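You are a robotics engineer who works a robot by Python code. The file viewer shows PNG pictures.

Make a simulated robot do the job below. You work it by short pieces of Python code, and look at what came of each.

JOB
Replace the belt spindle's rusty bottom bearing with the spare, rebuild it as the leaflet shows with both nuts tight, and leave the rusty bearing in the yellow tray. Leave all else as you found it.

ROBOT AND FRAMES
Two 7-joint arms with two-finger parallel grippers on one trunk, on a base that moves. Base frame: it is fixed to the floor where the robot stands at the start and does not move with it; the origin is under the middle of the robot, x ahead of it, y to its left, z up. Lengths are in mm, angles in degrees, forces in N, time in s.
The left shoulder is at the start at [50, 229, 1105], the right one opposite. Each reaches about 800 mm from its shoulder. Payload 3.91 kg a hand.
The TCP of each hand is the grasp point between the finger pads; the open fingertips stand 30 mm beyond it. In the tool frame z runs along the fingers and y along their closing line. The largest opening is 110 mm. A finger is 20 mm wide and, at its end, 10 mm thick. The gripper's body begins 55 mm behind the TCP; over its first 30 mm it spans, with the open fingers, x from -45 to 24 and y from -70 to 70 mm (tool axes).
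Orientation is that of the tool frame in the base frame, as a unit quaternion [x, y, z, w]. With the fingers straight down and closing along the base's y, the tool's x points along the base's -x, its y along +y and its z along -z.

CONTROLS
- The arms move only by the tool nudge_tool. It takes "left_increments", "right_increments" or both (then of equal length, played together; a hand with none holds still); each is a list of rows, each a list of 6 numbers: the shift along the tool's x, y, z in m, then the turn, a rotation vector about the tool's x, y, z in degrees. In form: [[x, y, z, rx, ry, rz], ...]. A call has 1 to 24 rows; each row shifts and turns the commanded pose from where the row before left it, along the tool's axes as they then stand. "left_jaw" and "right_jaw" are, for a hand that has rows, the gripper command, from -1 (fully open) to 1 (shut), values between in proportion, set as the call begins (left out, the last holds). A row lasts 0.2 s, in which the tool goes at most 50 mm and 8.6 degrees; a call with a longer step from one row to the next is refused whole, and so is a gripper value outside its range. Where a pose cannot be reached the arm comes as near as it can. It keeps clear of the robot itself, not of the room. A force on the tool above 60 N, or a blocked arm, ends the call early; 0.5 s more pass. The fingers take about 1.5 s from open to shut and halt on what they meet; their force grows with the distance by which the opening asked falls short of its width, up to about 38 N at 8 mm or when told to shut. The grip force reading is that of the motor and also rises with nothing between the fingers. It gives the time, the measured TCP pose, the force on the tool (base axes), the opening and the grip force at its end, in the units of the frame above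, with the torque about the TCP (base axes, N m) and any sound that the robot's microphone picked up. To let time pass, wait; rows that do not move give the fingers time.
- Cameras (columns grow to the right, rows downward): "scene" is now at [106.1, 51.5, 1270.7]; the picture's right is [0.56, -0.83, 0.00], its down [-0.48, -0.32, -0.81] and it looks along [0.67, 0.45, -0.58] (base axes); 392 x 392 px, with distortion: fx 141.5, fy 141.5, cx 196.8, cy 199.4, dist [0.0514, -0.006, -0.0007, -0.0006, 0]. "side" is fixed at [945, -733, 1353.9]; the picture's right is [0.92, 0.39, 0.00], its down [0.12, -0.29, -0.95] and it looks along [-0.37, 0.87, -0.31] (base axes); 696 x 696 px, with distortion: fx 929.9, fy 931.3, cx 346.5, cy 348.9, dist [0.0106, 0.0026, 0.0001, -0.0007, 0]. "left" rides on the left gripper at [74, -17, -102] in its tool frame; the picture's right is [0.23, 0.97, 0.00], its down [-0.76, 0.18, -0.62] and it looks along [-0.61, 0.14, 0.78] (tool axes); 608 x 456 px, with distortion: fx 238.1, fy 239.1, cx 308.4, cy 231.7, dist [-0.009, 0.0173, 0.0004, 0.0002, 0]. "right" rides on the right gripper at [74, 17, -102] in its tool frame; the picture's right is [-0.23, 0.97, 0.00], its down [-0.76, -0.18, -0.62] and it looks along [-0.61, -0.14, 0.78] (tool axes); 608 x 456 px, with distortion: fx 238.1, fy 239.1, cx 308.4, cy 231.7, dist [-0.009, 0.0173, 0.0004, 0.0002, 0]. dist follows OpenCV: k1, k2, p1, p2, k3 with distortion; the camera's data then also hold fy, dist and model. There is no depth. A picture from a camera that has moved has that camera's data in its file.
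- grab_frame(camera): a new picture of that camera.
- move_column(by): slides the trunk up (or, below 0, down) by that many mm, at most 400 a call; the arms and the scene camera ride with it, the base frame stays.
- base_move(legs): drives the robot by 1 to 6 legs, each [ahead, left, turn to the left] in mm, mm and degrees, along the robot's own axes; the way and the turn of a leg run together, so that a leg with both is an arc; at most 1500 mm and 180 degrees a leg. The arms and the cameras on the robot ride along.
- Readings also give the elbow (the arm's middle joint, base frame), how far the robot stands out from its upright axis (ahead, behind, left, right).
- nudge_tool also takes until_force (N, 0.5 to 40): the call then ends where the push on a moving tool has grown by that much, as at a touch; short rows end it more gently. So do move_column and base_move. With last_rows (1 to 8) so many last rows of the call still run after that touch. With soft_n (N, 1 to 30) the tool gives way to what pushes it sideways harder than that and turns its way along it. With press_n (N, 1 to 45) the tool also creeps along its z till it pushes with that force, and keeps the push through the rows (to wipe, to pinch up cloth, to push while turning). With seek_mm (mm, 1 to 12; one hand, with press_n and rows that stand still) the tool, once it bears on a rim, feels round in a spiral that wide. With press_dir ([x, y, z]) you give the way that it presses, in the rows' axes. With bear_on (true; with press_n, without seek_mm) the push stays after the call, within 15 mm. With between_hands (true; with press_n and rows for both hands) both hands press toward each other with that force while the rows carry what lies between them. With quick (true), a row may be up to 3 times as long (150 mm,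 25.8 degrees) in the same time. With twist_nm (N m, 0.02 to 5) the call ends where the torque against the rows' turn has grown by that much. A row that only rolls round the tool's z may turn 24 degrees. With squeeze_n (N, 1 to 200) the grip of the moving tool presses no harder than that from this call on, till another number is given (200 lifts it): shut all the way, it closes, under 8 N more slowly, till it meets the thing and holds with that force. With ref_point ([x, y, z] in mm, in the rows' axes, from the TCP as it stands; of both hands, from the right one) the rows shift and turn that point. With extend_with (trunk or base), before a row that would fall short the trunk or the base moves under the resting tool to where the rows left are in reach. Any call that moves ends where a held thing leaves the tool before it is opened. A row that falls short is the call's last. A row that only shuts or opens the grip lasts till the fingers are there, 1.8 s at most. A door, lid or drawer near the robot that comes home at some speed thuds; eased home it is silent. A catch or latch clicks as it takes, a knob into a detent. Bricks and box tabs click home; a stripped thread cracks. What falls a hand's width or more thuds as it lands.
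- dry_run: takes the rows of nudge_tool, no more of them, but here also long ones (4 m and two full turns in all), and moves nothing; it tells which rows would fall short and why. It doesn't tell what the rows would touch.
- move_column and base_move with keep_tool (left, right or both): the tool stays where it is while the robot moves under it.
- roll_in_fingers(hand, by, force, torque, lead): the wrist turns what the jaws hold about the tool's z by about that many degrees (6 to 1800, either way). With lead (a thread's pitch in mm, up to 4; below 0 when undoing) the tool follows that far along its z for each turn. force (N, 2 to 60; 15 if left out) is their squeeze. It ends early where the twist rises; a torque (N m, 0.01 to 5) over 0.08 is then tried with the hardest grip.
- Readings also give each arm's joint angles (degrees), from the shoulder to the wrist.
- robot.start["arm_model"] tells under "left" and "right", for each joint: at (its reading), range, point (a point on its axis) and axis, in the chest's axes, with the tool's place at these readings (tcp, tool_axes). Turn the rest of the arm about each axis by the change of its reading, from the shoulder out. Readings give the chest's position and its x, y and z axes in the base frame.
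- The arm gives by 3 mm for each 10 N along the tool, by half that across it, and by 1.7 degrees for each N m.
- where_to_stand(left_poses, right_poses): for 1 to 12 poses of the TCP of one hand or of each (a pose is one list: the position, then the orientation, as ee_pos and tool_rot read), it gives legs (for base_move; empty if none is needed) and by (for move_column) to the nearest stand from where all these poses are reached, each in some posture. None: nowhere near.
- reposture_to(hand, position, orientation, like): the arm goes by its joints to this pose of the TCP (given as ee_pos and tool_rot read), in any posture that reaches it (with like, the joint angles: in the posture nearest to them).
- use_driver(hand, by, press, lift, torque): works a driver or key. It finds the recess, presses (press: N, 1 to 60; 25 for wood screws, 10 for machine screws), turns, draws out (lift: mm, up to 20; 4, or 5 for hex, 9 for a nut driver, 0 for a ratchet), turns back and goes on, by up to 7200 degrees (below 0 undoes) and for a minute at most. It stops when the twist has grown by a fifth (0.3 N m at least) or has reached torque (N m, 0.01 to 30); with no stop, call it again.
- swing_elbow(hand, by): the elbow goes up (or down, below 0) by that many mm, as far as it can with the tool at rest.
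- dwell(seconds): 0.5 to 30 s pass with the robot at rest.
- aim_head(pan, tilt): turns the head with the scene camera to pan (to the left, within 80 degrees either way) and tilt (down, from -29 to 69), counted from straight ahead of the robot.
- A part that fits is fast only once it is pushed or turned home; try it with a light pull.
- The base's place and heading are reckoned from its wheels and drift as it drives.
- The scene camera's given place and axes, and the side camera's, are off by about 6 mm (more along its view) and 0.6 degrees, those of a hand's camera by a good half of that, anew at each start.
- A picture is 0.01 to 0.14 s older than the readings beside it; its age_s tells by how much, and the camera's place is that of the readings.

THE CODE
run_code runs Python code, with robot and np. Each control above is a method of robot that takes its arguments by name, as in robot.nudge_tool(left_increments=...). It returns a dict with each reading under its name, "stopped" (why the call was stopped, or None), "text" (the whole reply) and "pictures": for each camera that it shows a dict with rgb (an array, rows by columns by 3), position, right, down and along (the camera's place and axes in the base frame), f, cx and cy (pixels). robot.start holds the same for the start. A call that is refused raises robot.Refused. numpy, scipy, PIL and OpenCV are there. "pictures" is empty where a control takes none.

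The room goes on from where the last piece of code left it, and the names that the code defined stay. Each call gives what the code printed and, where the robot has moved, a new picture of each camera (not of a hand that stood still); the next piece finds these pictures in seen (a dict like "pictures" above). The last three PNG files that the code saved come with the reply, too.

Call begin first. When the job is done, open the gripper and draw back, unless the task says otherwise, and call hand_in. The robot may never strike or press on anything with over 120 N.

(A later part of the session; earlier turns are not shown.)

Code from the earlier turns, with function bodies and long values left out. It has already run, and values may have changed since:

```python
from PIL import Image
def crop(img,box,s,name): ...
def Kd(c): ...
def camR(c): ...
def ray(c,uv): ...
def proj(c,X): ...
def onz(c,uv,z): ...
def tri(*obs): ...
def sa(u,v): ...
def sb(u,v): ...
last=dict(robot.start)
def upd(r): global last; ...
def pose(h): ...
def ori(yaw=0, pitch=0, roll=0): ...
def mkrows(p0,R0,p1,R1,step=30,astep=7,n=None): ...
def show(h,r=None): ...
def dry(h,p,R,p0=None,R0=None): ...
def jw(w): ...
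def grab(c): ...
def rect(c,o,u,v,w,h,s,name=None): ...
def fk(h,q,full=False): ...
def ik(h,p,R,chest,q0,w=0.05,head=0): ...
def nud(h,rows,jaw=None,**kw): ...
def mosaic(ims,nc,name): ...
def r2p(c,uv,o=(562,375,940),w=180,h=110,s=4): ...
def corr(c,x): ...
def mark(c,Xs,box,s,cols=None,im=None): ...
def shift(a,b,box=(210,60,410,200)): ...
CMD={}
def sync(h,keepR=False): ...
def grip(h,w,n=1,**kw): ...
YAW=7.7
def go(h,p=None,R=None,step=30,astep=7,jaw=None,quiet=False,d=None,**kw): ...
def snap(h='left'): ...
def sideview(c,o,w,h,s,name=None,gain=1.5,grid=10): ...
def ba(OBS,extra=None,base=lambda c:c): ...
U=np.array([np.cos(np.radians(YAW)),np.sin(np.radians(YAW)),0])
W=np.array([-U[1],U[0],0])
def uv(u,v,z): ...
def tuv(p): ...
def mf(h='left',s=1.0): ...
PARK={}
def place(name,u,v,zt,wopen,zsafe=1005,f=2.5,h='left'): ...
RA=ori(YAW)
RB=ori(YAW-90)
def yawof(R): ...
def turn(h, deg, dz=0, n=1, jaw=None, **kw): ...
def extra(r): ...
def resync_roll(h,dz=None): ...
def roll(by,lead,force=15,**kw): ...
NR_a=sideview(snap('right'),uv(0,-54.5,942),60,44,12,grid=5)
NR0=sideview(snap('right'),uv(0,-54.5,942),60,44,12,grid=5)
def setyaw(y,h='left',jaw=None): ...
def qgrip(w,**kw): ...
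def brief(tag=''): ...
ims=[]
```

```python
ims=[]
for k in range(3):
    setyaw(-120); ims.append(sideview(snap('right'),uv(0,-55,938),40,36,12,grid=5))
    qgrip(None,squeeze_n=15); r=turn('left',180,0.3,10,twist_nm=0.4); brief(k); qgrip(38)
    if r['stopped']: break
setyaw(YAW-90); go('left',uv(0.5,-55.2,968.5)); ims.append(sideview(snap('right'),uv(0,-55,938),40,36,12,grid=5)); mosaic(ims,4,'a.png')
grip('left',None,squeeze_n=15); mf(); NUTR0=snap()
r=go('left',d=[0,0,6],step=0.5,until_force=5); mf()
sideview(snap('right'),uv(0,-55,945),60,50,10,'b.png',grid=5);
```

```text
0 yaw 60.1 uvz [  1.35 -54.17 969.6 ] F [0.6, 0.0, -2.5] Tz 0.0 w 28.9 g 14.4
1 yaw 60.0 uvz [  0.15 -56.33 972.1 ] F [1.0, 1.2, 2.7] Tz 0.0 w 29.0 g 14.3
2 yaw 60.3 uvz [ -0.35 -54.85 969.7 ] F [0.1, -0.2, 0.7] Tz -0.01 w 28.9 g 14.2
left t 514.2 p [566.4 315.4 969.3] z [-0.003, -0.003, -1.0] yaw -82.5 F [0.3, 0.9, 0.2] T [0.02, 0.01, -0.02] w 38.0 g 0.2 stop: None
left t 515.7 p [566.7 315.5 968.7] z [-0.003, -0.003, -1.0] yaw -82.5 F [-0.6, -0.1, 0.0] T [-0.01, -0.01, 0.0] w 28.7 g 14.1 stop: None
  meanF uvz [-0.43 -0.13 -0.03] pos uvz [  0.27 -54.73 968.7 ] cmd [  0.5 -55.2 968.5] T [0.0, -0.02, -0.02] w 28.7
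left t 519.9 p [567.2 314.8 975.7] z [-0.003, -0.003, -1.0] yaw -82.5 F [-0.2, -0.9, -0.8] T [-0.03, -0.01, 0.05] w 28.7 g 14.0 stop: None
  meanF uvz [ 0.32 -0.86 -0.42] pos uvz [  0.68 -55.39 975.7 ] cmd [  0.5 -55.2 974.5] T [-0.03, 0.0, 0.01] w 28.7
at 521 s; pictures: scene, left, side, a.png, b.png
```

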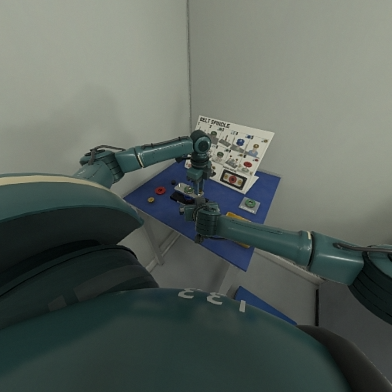

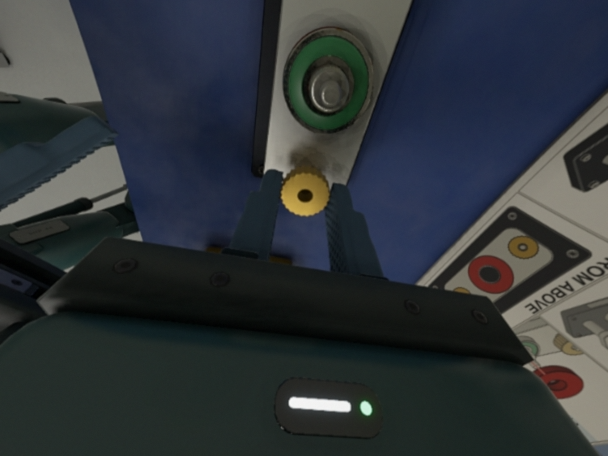

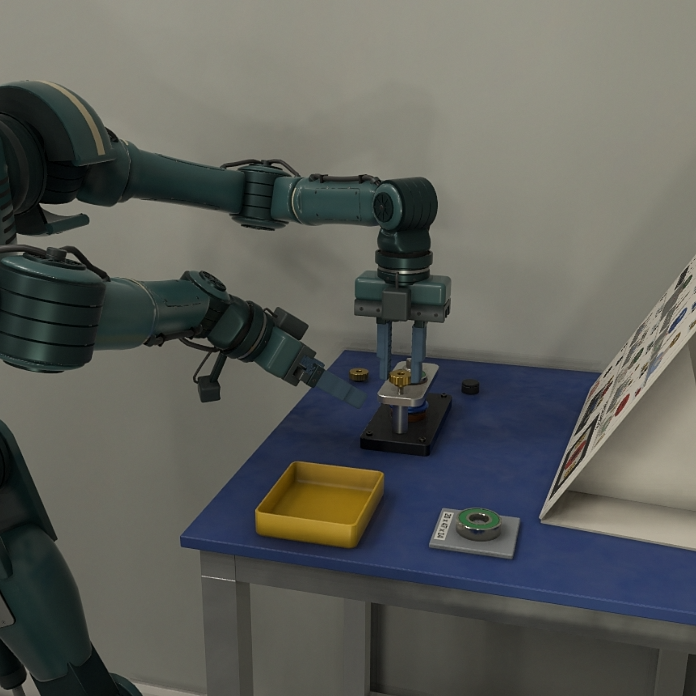

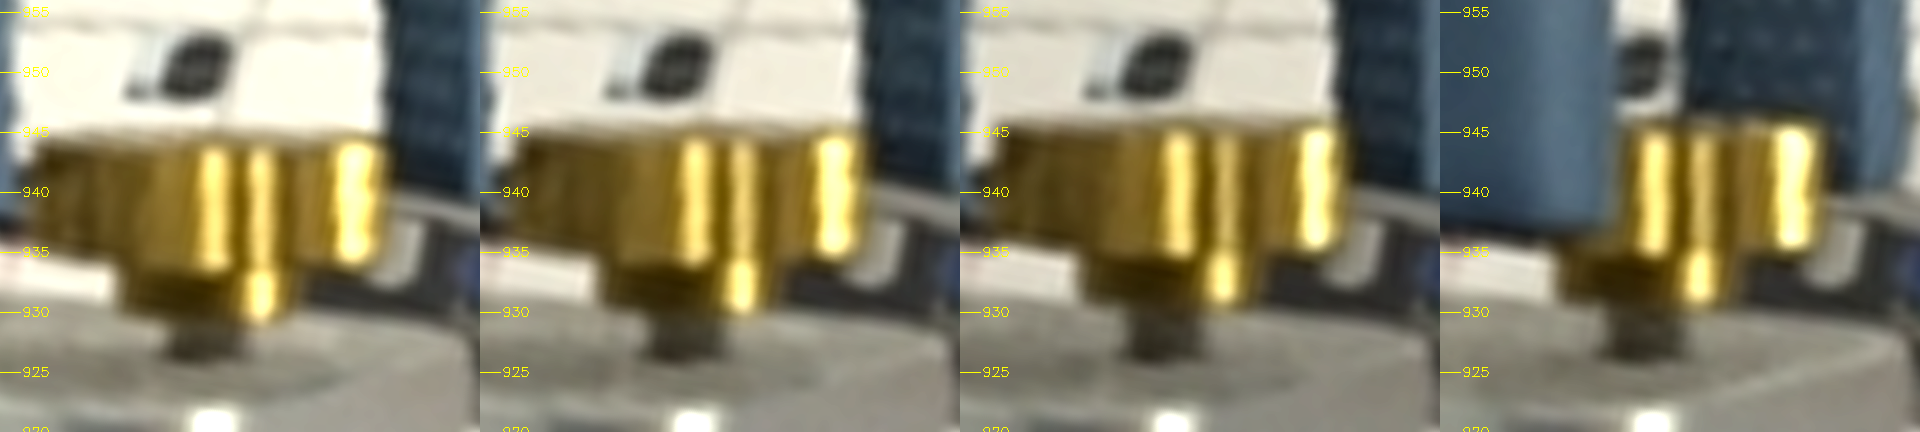

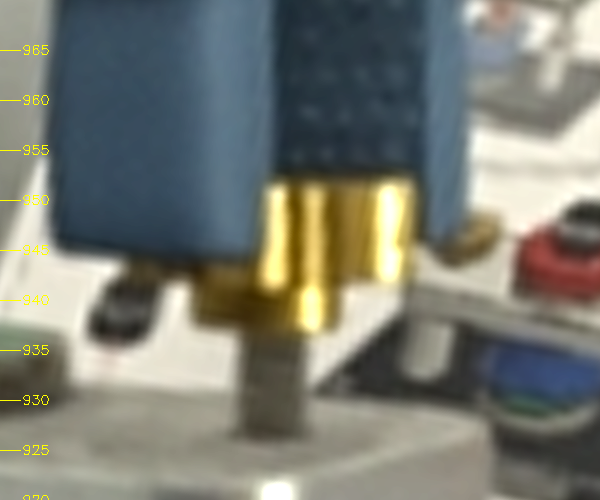

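```python
r=go('left',d=[0,0,16],step=1,until_force=5); mf(s=.5); NUTR1=snap()
sideview(snap('right'),uv(0,-55,945),60,50,10,'b.png',grid=5)
place('nutR',100,-20,897.2,42)
mosaic([PARK['nutR'][k]['rgb'][100:280,200:420].repeat(2,0).repeat(2,1) for k in('held','open','up')],3,'a.png'); print(last['left_elbow'],last['left_joint angles'],last['stands out'])
go('left',uv(0,0,1005),jaw=jw(70)); BR_TOP=snap()
rect(BR_TOP,uv(0,0,927),-W,U,180,90,7,'c.png');
```

```text
left t 525.0 p [566.5 316.6 991.7] z [-0.003, -0.003, -1.0] yaw -82.5 F [0.2, -0.1, -1.4] T [-0.01, -0.03, 0.02] w 28.7 g 13.6 stop: None
  meanF uvz [ 0.07  0.18 -0.05] pos uvz [  0.22 -53.61 991.8 ] cmd [  0.5 -55.2 990.5] T [-0.02, 0.01, -0.02] w 28.7
  >> stopped in row 14 (left hand): the force on the tool changed by as much as was asked; the commanded pose now lies on the row's line, as far along as the tool got
left t 532.5 p [660.2 362.5 899.2] z [-0.003, -0.003, -1.0] yaw -82.5 F [0.3, 1.0, 0.8] T [0.0, -0.01, -0.01] w 28.7 g 14.0 stop: stopped in row 14 (left hand): the force on the tool changed by as much as was asked; the commanded pose now lies on the row's line, as far along as the tool got
  meanF uvz [-0.36  0.36  0.23] pos uvz [ 99.22 -20.68 899.2 ] cmd [100.  -20.  899.2] T [0.03, 0.02, 0.02] w 28.7
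left t 534.3 p [660.3 362.5 899.2] z [-0.003, -0.003, -1.0] yaw -82.5 F [0.5, 0.4, -0.6] T [0.07, -0.01, 0.01] w 42.1 g 0.2 stop: None
left t 537.5 p [ 661.3  363.2 1004.2] z [-0.003, -0.003, -1.0] yaw -82.5 F [0.0, -0.5, 0.8] T [-0.01, -0.04, 0.0] w 42.1 g 0.1 stop: None
[364.8, 403.9, 1149.3] [70.9, 46.6, -57.5, 63.3, 70.1, -100.1, -71.1] [620.0, 295.0, 512.0, 295.0]
  !! off cmd [ 0.9 -1.  -2.9] [0. 0. 0.]
left t 538.8 p [ 560.   368.7 1002.1] z [0.0, 0.0, -1.0] yaw -82.3 F [-0.2, -0.6, 0.1] T [0.04, 0.04, -0.04] w 69.9 g 0.0 stop: None
at 539 s; pictures: scene, left, side, b.png, a.png, c.png
```

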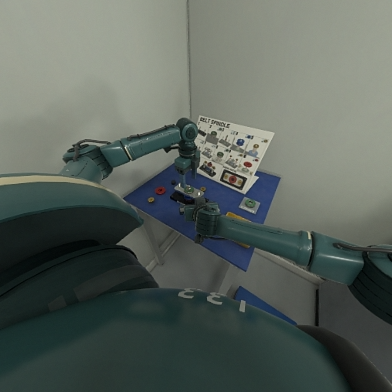

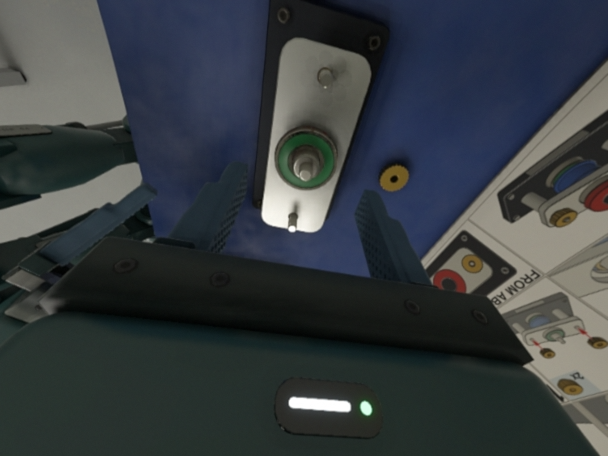

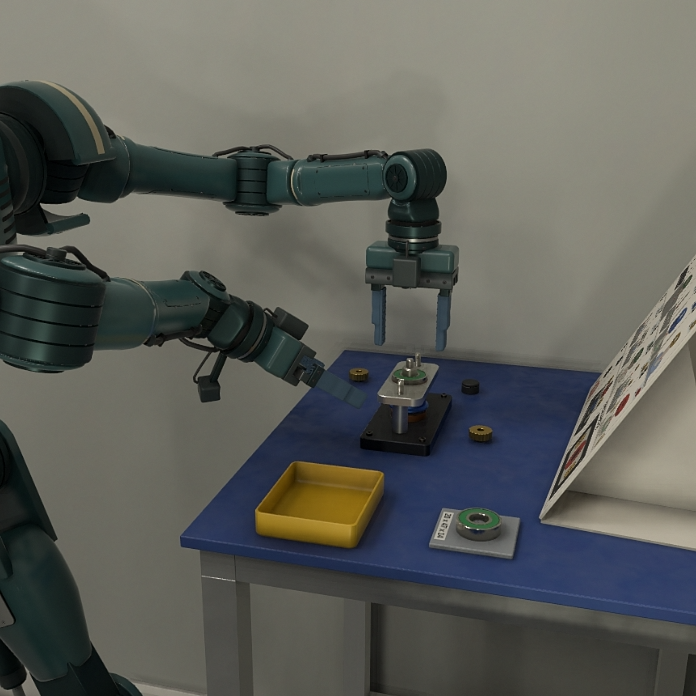

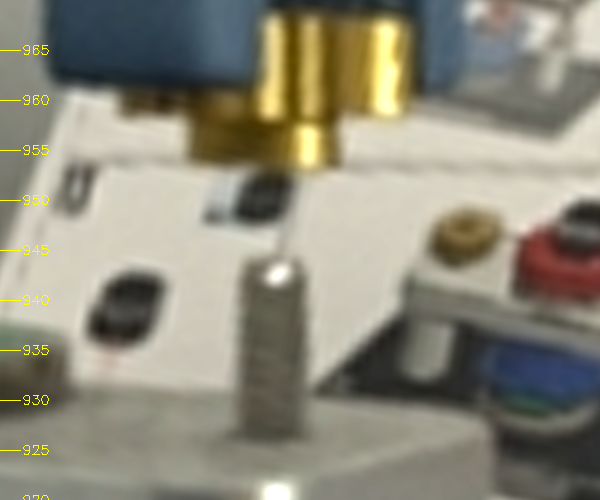

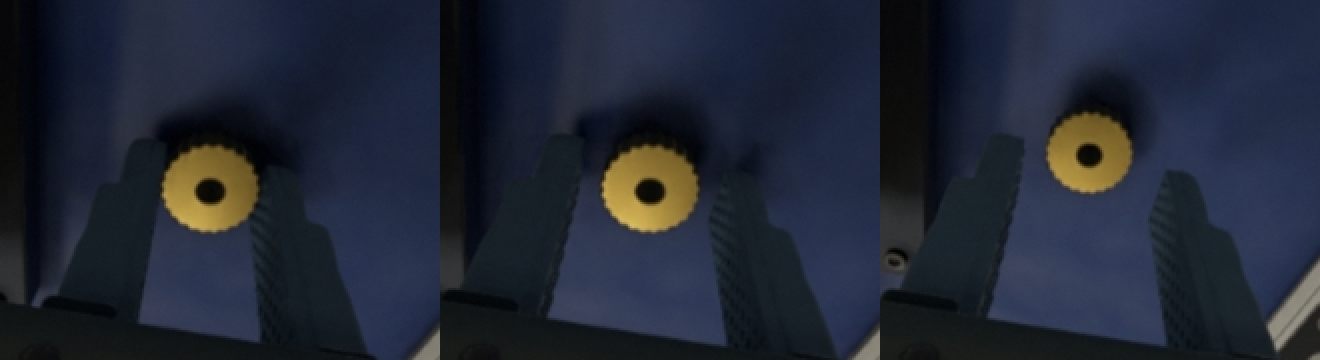

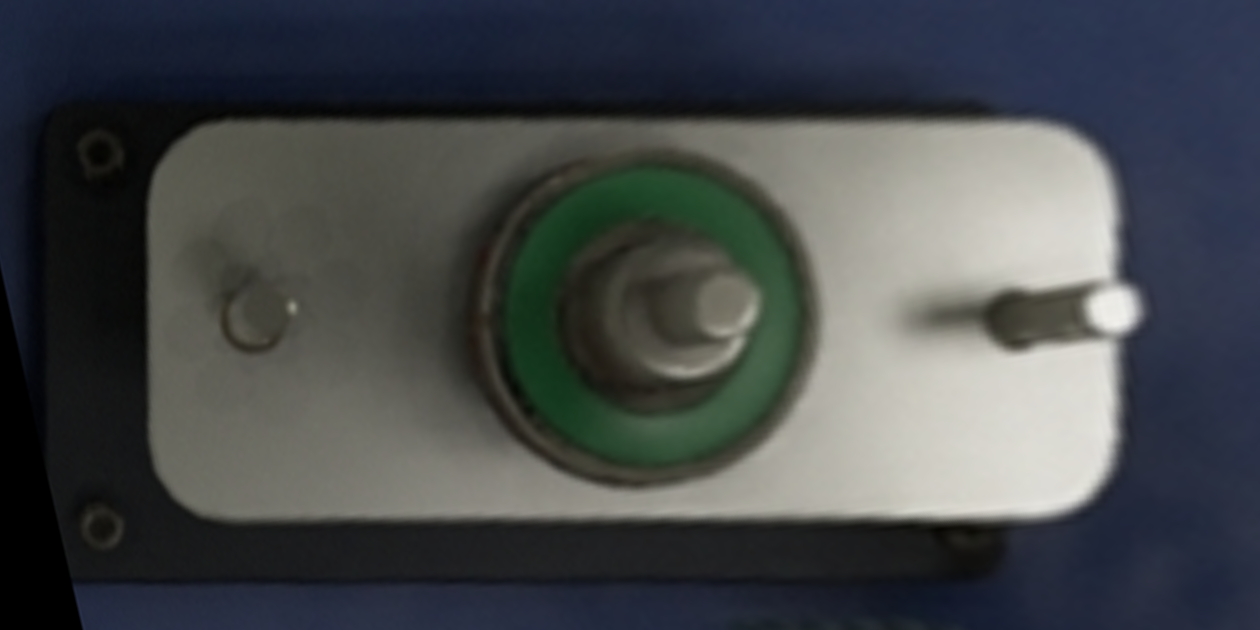

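```python
go('left',uv(0.3,-0.2,995),RA,jaw=jw(56)); TB_TOP=snap()
go('left',uv(0.3,-0.2,966),step=10)
r=go('left',uv(0.3,-0.2,953),step=0.6,until_force=2.5); mf(s=.5)
go('left',d=[0,0,0.8]); mf(s=.5)
a=sideview(snap('right'),uv(0,0,940),110,50,8,grid=5)
grip('left',None,squeeze_n=25); mf(); TB0=snap(); print(CMD['left'][0])
b=sideview(snap('right'),uv(0,0,940),110,50,8,grid=5); mosaic([a,b],1,'a.png')
```

```text
left t 542.3 p [558.4 371.1 993.3] z [0.0, -0.004, -1.0] yaw 7.9 F [0.3, 0.5, -0.2] T [-0.03, 0.01, -0.01] w 56.3 g 0.1 stop: None
  !! off cmd [ 0.28 -1.64 -2.5 ] [-0.12  0.11  0.1 ]
left t 543.8 p [559.7 367.9 963.5] z [-0.002, -0.002, -1.0] yaw 7.8 F [0.2, -0.2, -0.5] T [0.0, -0.01, 0.02] w 56.3 g 0.1 stop: None
  >> stopped in row 16 (left hand): the force on the tool changed by as much as was asked; the commanded pose now lies on the row's line, as far along as the tool got
left t 547.5 p [559.  370.2 958.7] z [-0.002, -0.002, -1.0] yaw 7.8 F [-1.0, -0.1, 0.8] T [0.05, -0.03, 0.04] w 56.3 g 0.1 stop: stopped in row 16 (left hand): the force on the tool changed by as much as was asked; the commanded pose now lies on the row's line, as far along as the tool got
  meanF uvz [-0.46  0.57  0.58] pos uvz [ -0.03   0.51 958.8 ] cmd [  0.3  -0.2 958.7] T [0.06, 0.01, 0.01] w 56.5
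left t 548.4 p [558.7 370.  958. ] z [-0.004, -0.004, -1.0] yaw 7.8 F [0.1, -0.4, 0.6] T [0.0, 0.02, 0.02] w 56.2 g 0.0 stop: None
  meanF uvz [-0.13 -0.28 -0.04] pos uvz [ -0.36   0.35 958.2 ] cmd [  0.3  -0.2 959.5] T [0.02, -0.01, 0.02] w 56.2
left t 550.3 p [558.7 370.1 958.2] z [-0.002, -0.002, -1.0] yaw 7.8 F [0.2, -0.3, 0.5] T [-0.02, -0.01, 0.0] w 46.7 g 21.8 stop: None
  meanF uvz [ 0.09  0.26 -0.02] pos uvz [ -0.34   0.45 958.2 ] cmd [  0.3  -0.2 959.5] T [0.01, 0.03, -0.01] w 46.7
[559.42 369.54 959.5 ]
at 552 s; pictures: scene, left, side, a.png
```

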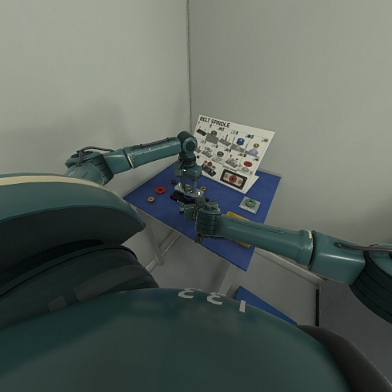

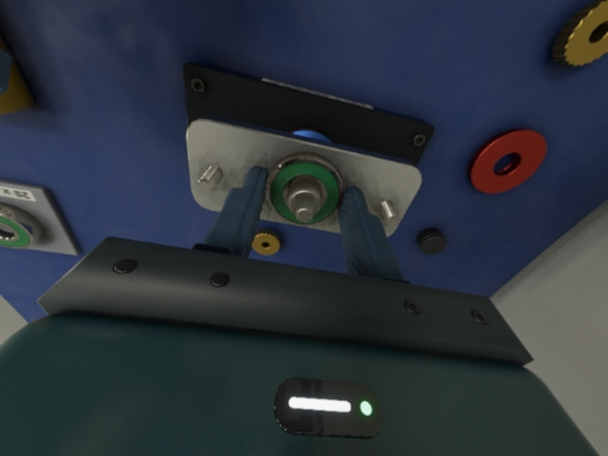

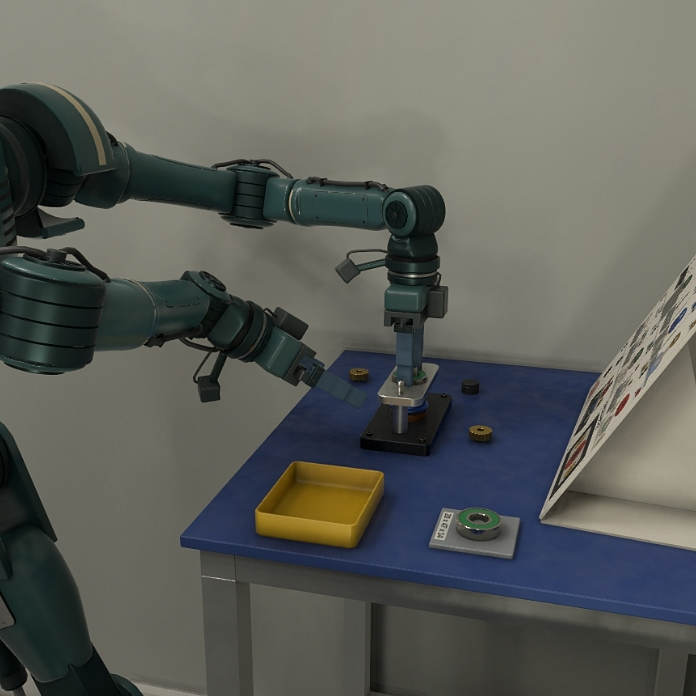

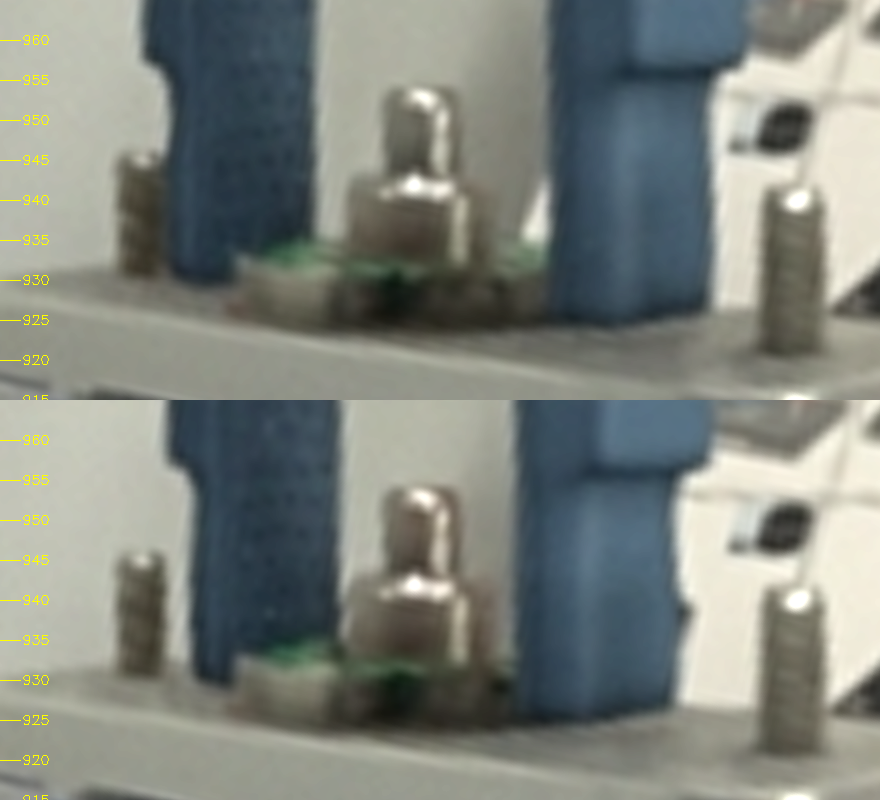

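```python
r=go('left',d=[0,0,10],step=0.7,until_force=8); mf(s=.5)
a=sideview(snap('right'),uv(0,0,945),110,60,8,grid=5)
if not r['stopped']:
    r=go('left',d=[0,0,35],step=1.6,until_force=6); mf()
TB1=snap(); b=sideview(snap('right'),uv(0,0,945),110,60,8,grid=5); mosaic([a,b],1,'a.png')
```

```text
left t 555.7 p [559.8 369.7 968.6] z [-0.004, -0.004, -1.0] yaw 7.8 F [0.1, -0.4, -0.4] T [0.01, -0.01, -0.01] w 46.7 g 21.6 stop: None
  meanF uvz [-0.13 -0.34 -0.96] pos uvz [  0.69  -0.09 968.7 ] cmd [  0.3  -0.2 969.5] T [0.03, 0.03, 0.01] w 46.7
left t 561.6 p [ 558.4  368.4 1003.5] z [-0.002, -0.002, -1.0] yaw 7.8 F [0.9, 0.5, -1.2] T [-0.01, 0.01, -0.02] w 46.7 g 21.8 stop: None
  meanF uvz [ 0.08 -0.17 -1.08] pos uvz [  -0.88   -1.29 1003.3 ] cmd [   0.3   -0.2 1004.5] T [0.02, 0.01, 0.0] w 46.7
at 564 s; pictures: scene, left, side, a.png
```

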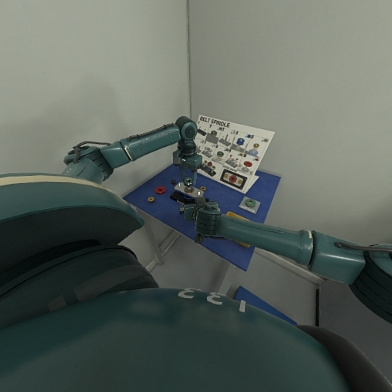

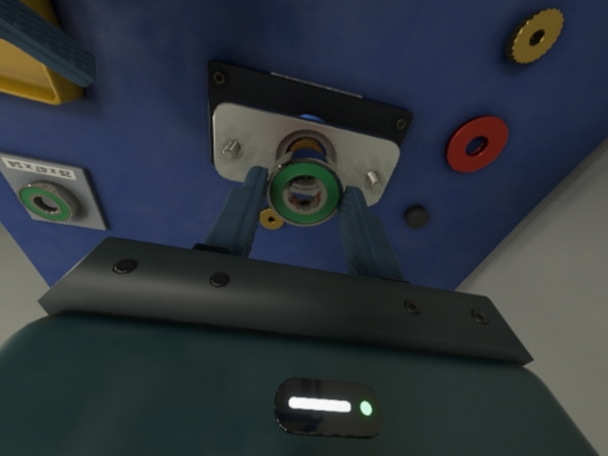

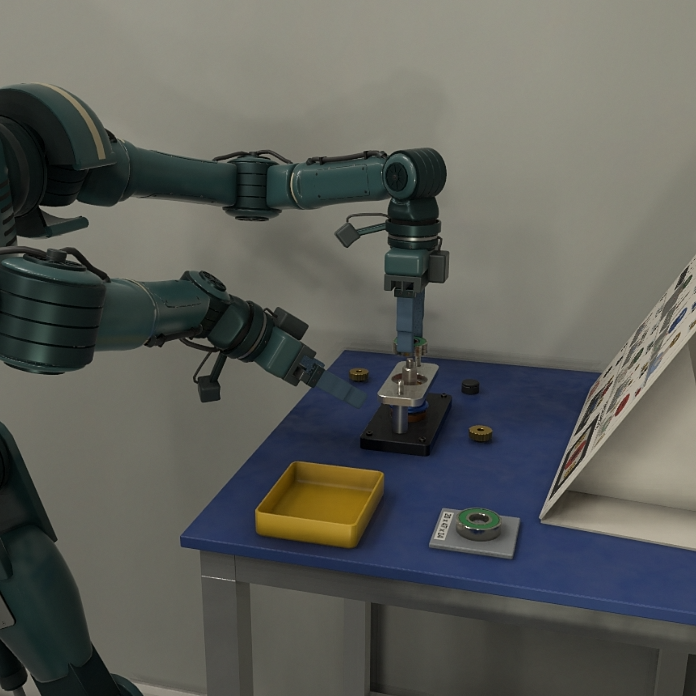

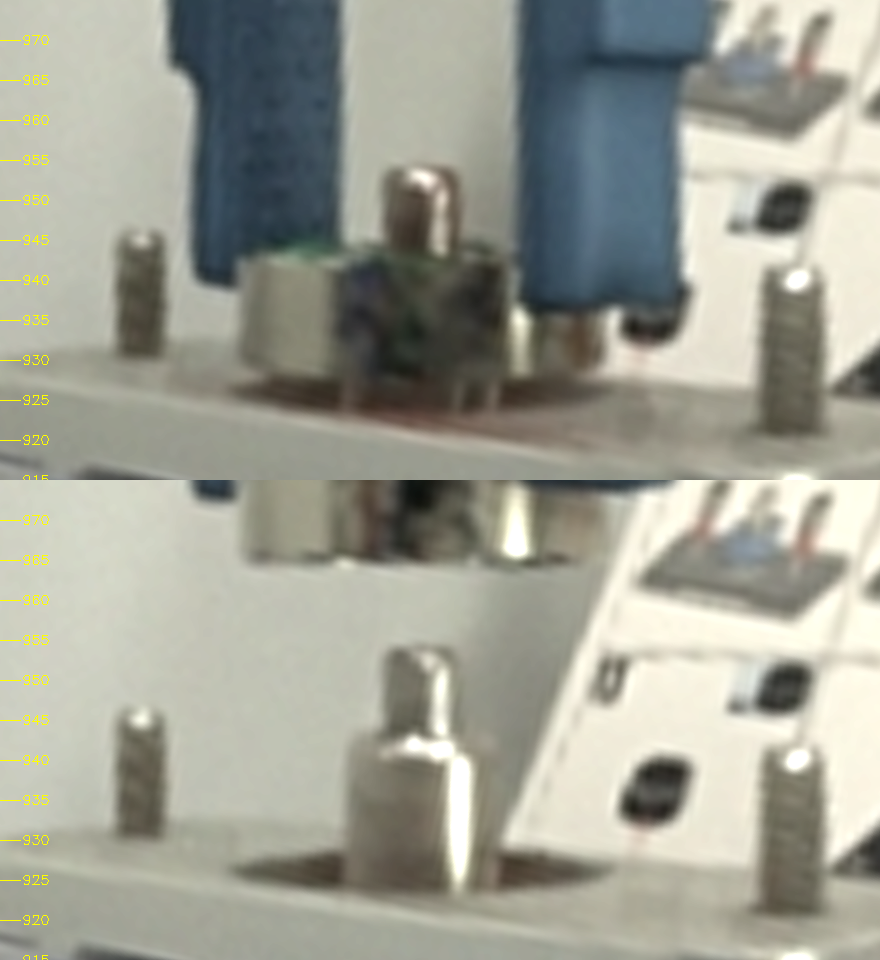

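```python
place('tbrg',95,55,899.5,58,zsafe=1010)
mosaic([PARK['tbrg'][k]['rgb'][100:280,200:420].repeat(2,0).repeat(2,1) for k in('held','open','up')],3,'a.png'); print(last['left_elbow'],last['left_joint angles'],last['stands out'])
go('left',uv(0.3,-0.2,1000),RB,jaw=jw(70)); BR_TOP2=snap()
rect(BR_TOP2,uv(0,0,927),-W,U,180,90,7,'c.png');
go('left',uv(0.3,-0.2,965),step=10)
go('left',uv(0.3,-0.2,948.5),step=2,until_force=4); mf(s=.5)
sideview(snap('right'),uv(0,0,925),170,80,7,'b.png',grid=5);
```

```text
>> stopped in row 16 (left hand): the force on the tool changed by as much as was asked; the commanded pose now lies on the row's line, as far along as the tool got
left t 570.1 p [645.9 436.5 898.3] z [-0.002, -0.002, -1.0] yaw 7.8 F [-0.6, 1.0, 0.0] T [0.02, 0.01, -0.03] w 46.7 g 21.8 stop: stopped in row 16 (left hand): the force on the tool changed by as much as was asked; the commanded pose now lies on the row's line, as far along as the tool got
  meanF uvz [-0.17 -0.09 -0.2 ] pos uvz [ 94.97  54.57 898.3 ] cmd [ 95.   55.  898.3] T [-0.02, -0.05, 0.0] w 46.7
left t 571.8 p [645.8 436.5 898.2] z [-0.002, -0.002, -1.0] yaw 7.8 F [-0.4, 0.7, 0.4] T [0.01, 0.02, -0.03] w 58.3 g 0.1 stop: None
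left t 575.0 p [ 645.7  437.9 1008.1] z [-0.002, -0.002, -1.0] yaw 7.9 F [0.4, 0.2, -0.2] T [-0.02, 0.01, 0.01] w 58.3 g 0.0 stop: None
[346.0, 418.5, 1146.8] [68.8, 50.6, -50.4, 57.6, 66.3, -101.4, 7.6] [591.0, 295.0, 536.0, 295.0]
  !! off cmd [-0.62  1.56 -2.5 ] [-0.23 -0.26 -0.16]
left t 578.0 p [558.8 371.1 997.5] z [0.005, -0.004, -1.0] yaw -82.5 F [0.3, -0.4, -0.6] T [0.01, 0.01, 0.01] w 70.4 g 0.0 stop: None
left t 579.8 p [559.3 369.7 964. ] z [0.003, -0.005, -1.0] yaw -82.1 F [-0.7, -0.2, 0.3] T [-0.02, -0.02, 0.03] w 70.4 g 0.0 stop: None
left t 581.9 p [558.8 371.1 947.7] z [0.003, -0.003, -1.0] yaw -82.1 F [0.3, -0.5, 0.5] T [0.02, 0.02, 0.03] w 70.4 g 0.0 stop: None
  meanF uvz [0.15 0.06 0.09] pos uvz [ -0.22   1.34 947.7 ] cmd [  0.3  -0.2 948.5] T [0.02, 0.01, -0.02] w 70.4
at 583 s; pictures: scene, left, side, a.png, c.png, b.png
```

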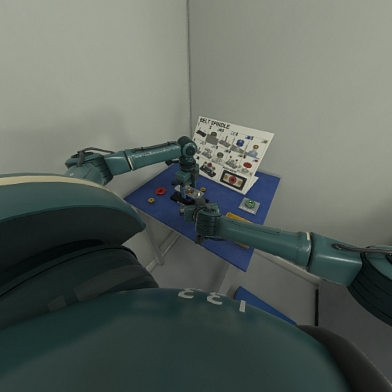

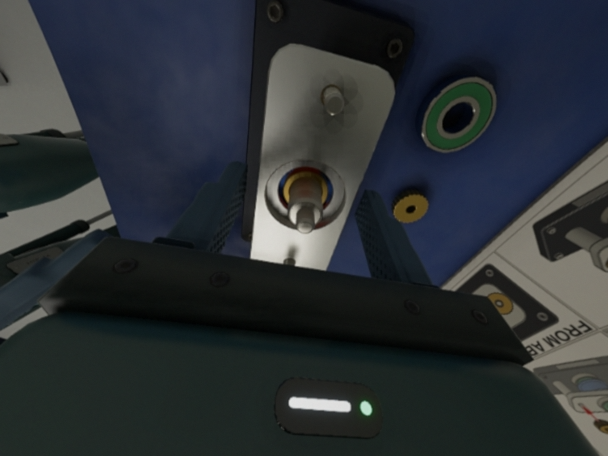

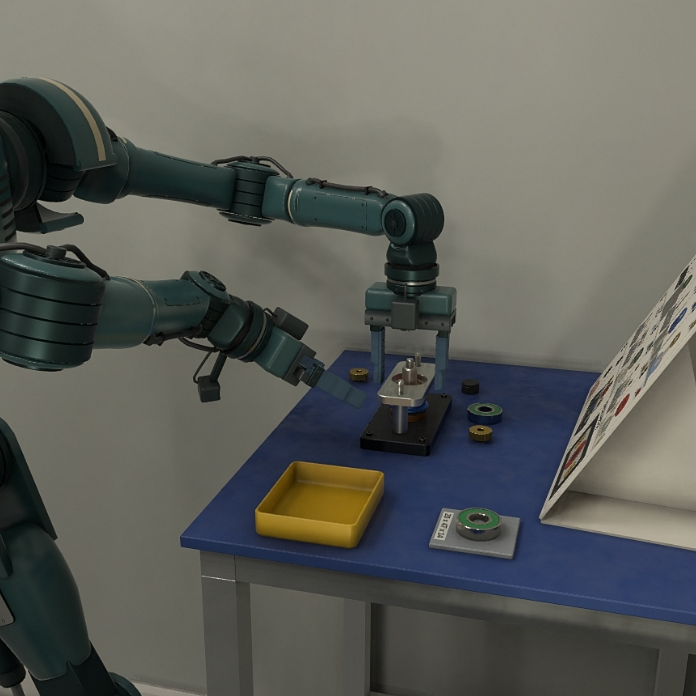

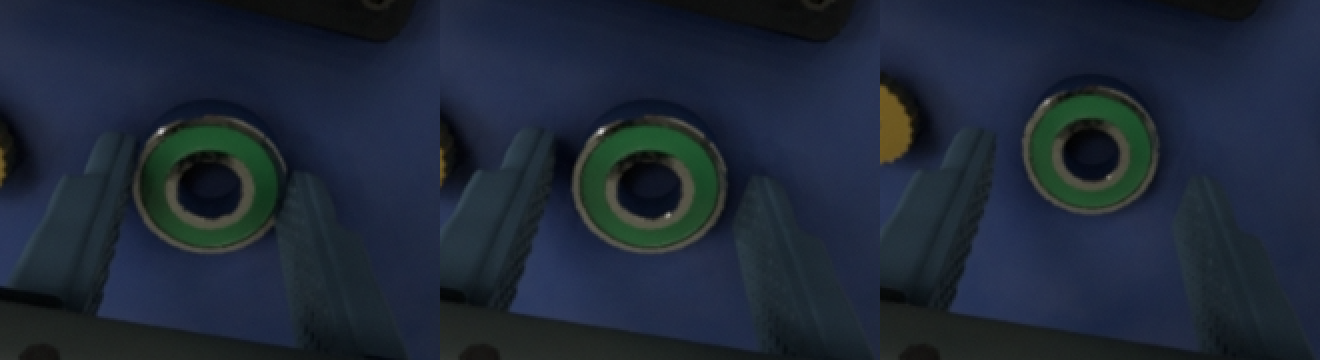

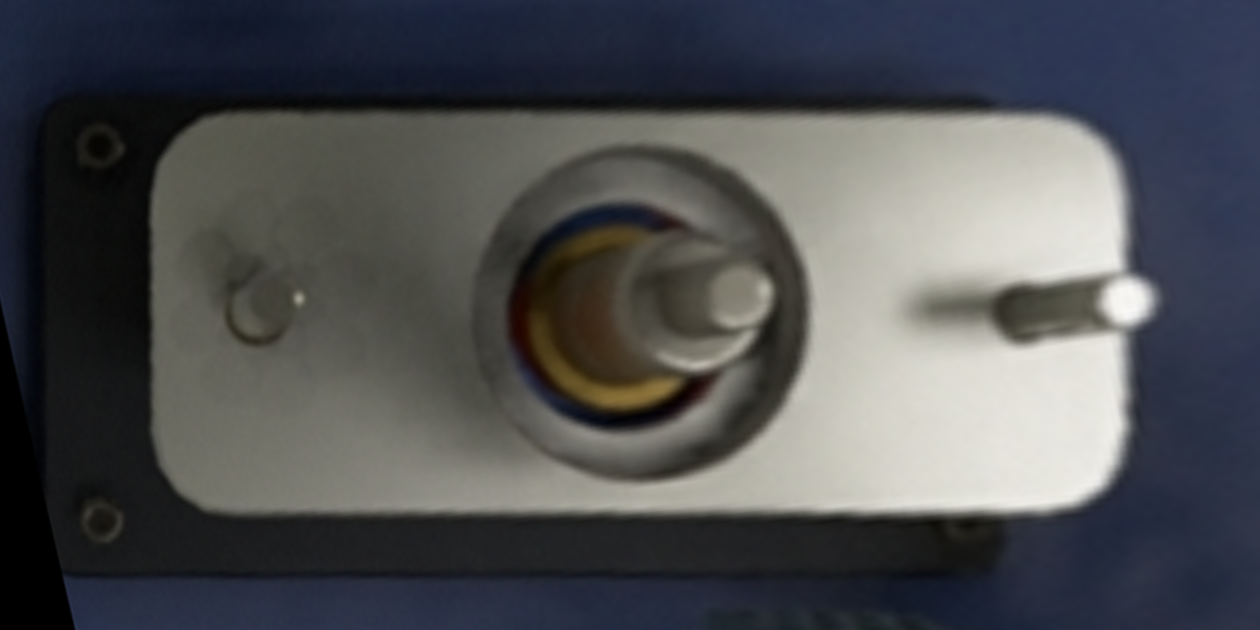

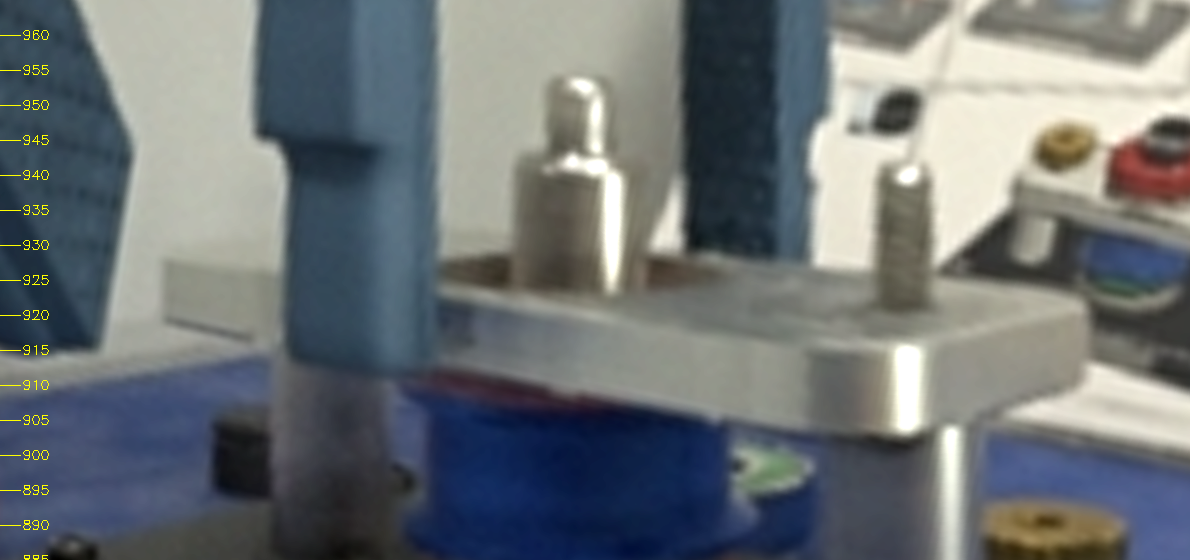

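```python
go('left',uv(0.3,-0.6,950),step=2); mf(s=.5)
grip('left',None,squeeze_n=30); mf(); BR0=snap(); BR0r=snap('right')
r=go('left',d=[0,0,12],step=0.7,until_force=6); mf(s=.5)
a=sideview(snap('right'),uv(0,0,935),170,70,7,grid=5)
if not r['stopped']:
    r=go('left',d=[0,0,18],step=1,until_force=6); mf(s=.5); BR1=snap(); BR1r=snap('right')
if not r['stopped']:
    r=go('left',d=[0,0,25],step=2,until_force=6); mf(s=.5)
BR2=snap(); b=sideview(snap('right'),uv(0,0,935),170,110,7,grid=5); Image.fromarray(np.vstack([a,b])).save('a.png')
```

```text
left t 583.4 p [559.5 368.6 948.7] z [0.003, -0.003, -1.0] yaw -82.1 F [1.0, -0.1, 0.0] T [-0.01, 0.01, -0.02] w 70.4 g 0.2 stop: None
  meanF uvz [-0.17  0.04 -0.29] pos uvz [  0.25  -1.14 948.8 ] cmd [  0.3  -0.6 950. ] T [-0.01, 0.0, -0.01] w 70.4
left t 584.9 p [559.6 368.6 948.8] z [0.006, -0.005, -1.0] yaw -82.1 F [-0.3, 0.0, -0.5] T [0.01, 0.0, -0.02] w 57.7 g 29.8 stop: None
  meanF uvz [ 0.14 -0.22 -0.38] pos uvz [  0.25  -1.14 948.8 ] cmd [  0.3  -0.6 950. ] T [-0.02, -0.04, -0.01] w 57.7
left t 590.9 p [560.1 369.  960.8] z [0.003, -0.005, -1.0] yaw -82.1 F [-0.2, 0.6, -2.4] T [0.02, 0.03, -0.01] w 57.7 g 29.6 stop: None
  meanF uvz [-0.3   0.53 -1.99] pos uvz [  1.    -0.84 960.7 ] cmd [  0.3  -0.6 962. ] T [0.01, -0.02, 0.0] w 57.7
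left t 595.9 p [558.  369.6 979.7] z [0.003, -0.005, -1.0] yaw -82.1 F [0.5, 0.4, -1.6] T [-0.02, 0.05, -0.02] w 57.7 g 29.5 stop: None
  meanF uvz [-0.15 -0.19 -2.46] pos uvz [ -1.09   0.15 979.7 ] cmd [  0.3  -0.6 980. ] T [-0.03, 0.02, 0.01] w 57.7
left t 600.4 p [ 559.7  369.8 1004. ] z [0.003, -0.005, -1.0] yaw -82.1 F [-0.3, -0.1, -2.5] T [0.01, -0.01, -0.03] w 57.7 g 29.4 stop: None
  meanF uvz [-0.24 -0.48 -1.98] pos uvz [   0.71    0.01 1004.  ] cmd [   0.3   -0.6 1005. ] T [0.01, -0.01, 0.02] w 57.7
at 602 s; pictures: scene, left, side, a.png
```

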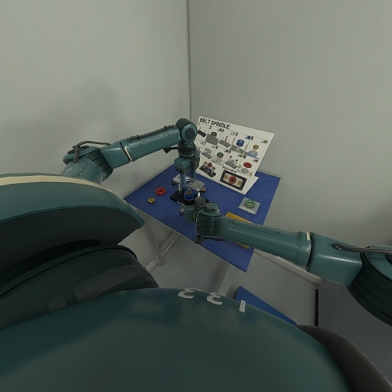

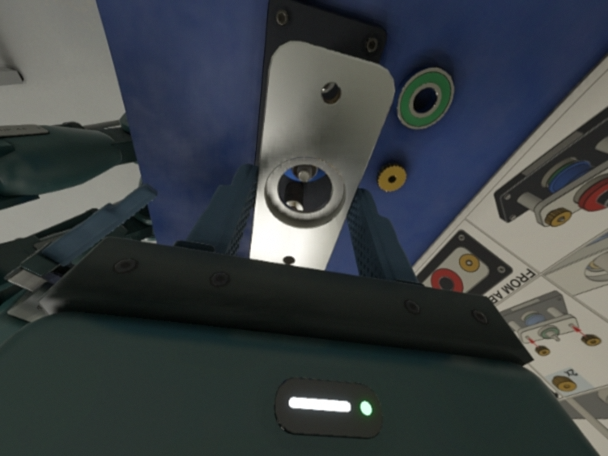

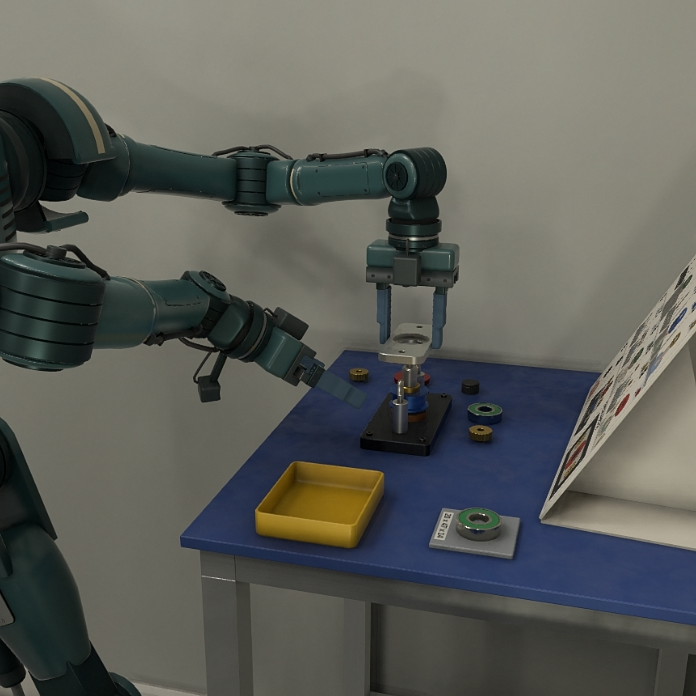

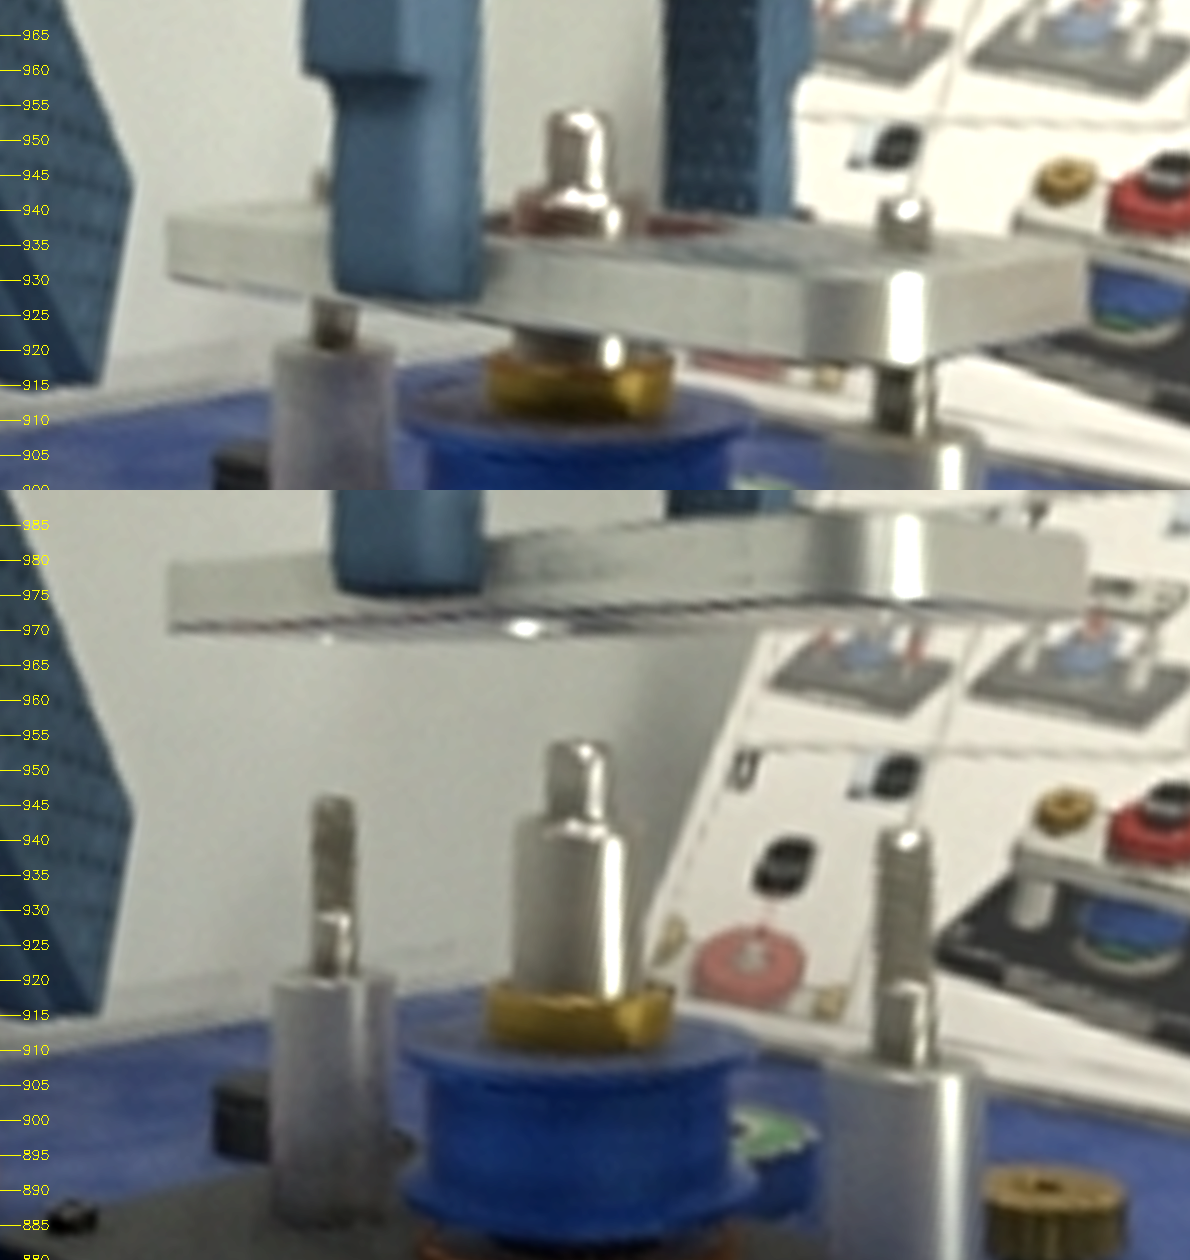

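```python
ROBS=(CMD['right'][0].copy(),CMD['right'][1]); print(ROBS[0])
def rback(): go('right',[450,130,1030],ROBS[1],step=20)
def rin(): go('right',ROBS[0],ROBS[1],step=15)
rback()
place('bridge',-108,20,892.5,72,zsafe=1005,f=3)
mosaic([PARK['bridge'][k]['rgb'][0:300,160:460].repeat(2,0).repeat(2,1) for k in('held','open','up')],3,'a.png'); print(last['left_elbow'],last['left_joint angles'],last['stands out'])
```

```text
[485. 255. 960.]
  !! off cmd [ 2.4 -0.9 -2.6] [0.05 0.08 0.06]
right t 604.0 p [ 452.4  129.1 1027.4] z [0.525, 0.629, -0.574] yaw 50.1 F [0.4, 0.1, 0.2] T [-0.02, 0.01, -0.02] w 109.9 g 0.1 stop: None
  >> stopped in row 14 (left hand): the force on the tool changed by as much as was asked; the commanded pose now lies on the row's line, as far along as the tool got
left t 611.0 p [449.7 376.1 893. ] z [0.003, -0.003, -1.0] yaw -82.1 F [0.0, 0.0, -1.9] T [-0.01, -0.05, 0.0] w 57.7 g 28.9 stop: stopped in row 14 (left hand): the force on the tool changed by as much as was asked; the commanded pose now lies on the row's line, as far along as the tool got
  meanF uvz [ 0.13 -0.19 -1.74] pos uvz [-107.36   20.97  893.  ] cmd [-108.   20.  893.] T [0.02, 0.0, 0.01] w 57.7
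left t 612.7 p [449.9 376.  893.1] z [0.003, -0.005, -1.0] yaw -82.1 F [-0.5, 0.2, -0.6] T [0.02, -0.05, 0.01] w 72.6 g 0.0 stop: None
left t 616.1 p [ 448.8  373.9 1005.1] z [0.003, -0.005, -1.0] yaw -82.1 F [0.0, 0.0, -0.5] T [0.01, 0.01, 0.03] w 72.6 g 0.1 stop: None
[174.9, 497.2, 1209.0] [45.4, 89.0, -49.1, 117.3, 87.8, -86.8, -54.1] [421.0, 295.0, 599.0, 295.0]
at 616 s; pictures: scene, right, left, side, a.png
```

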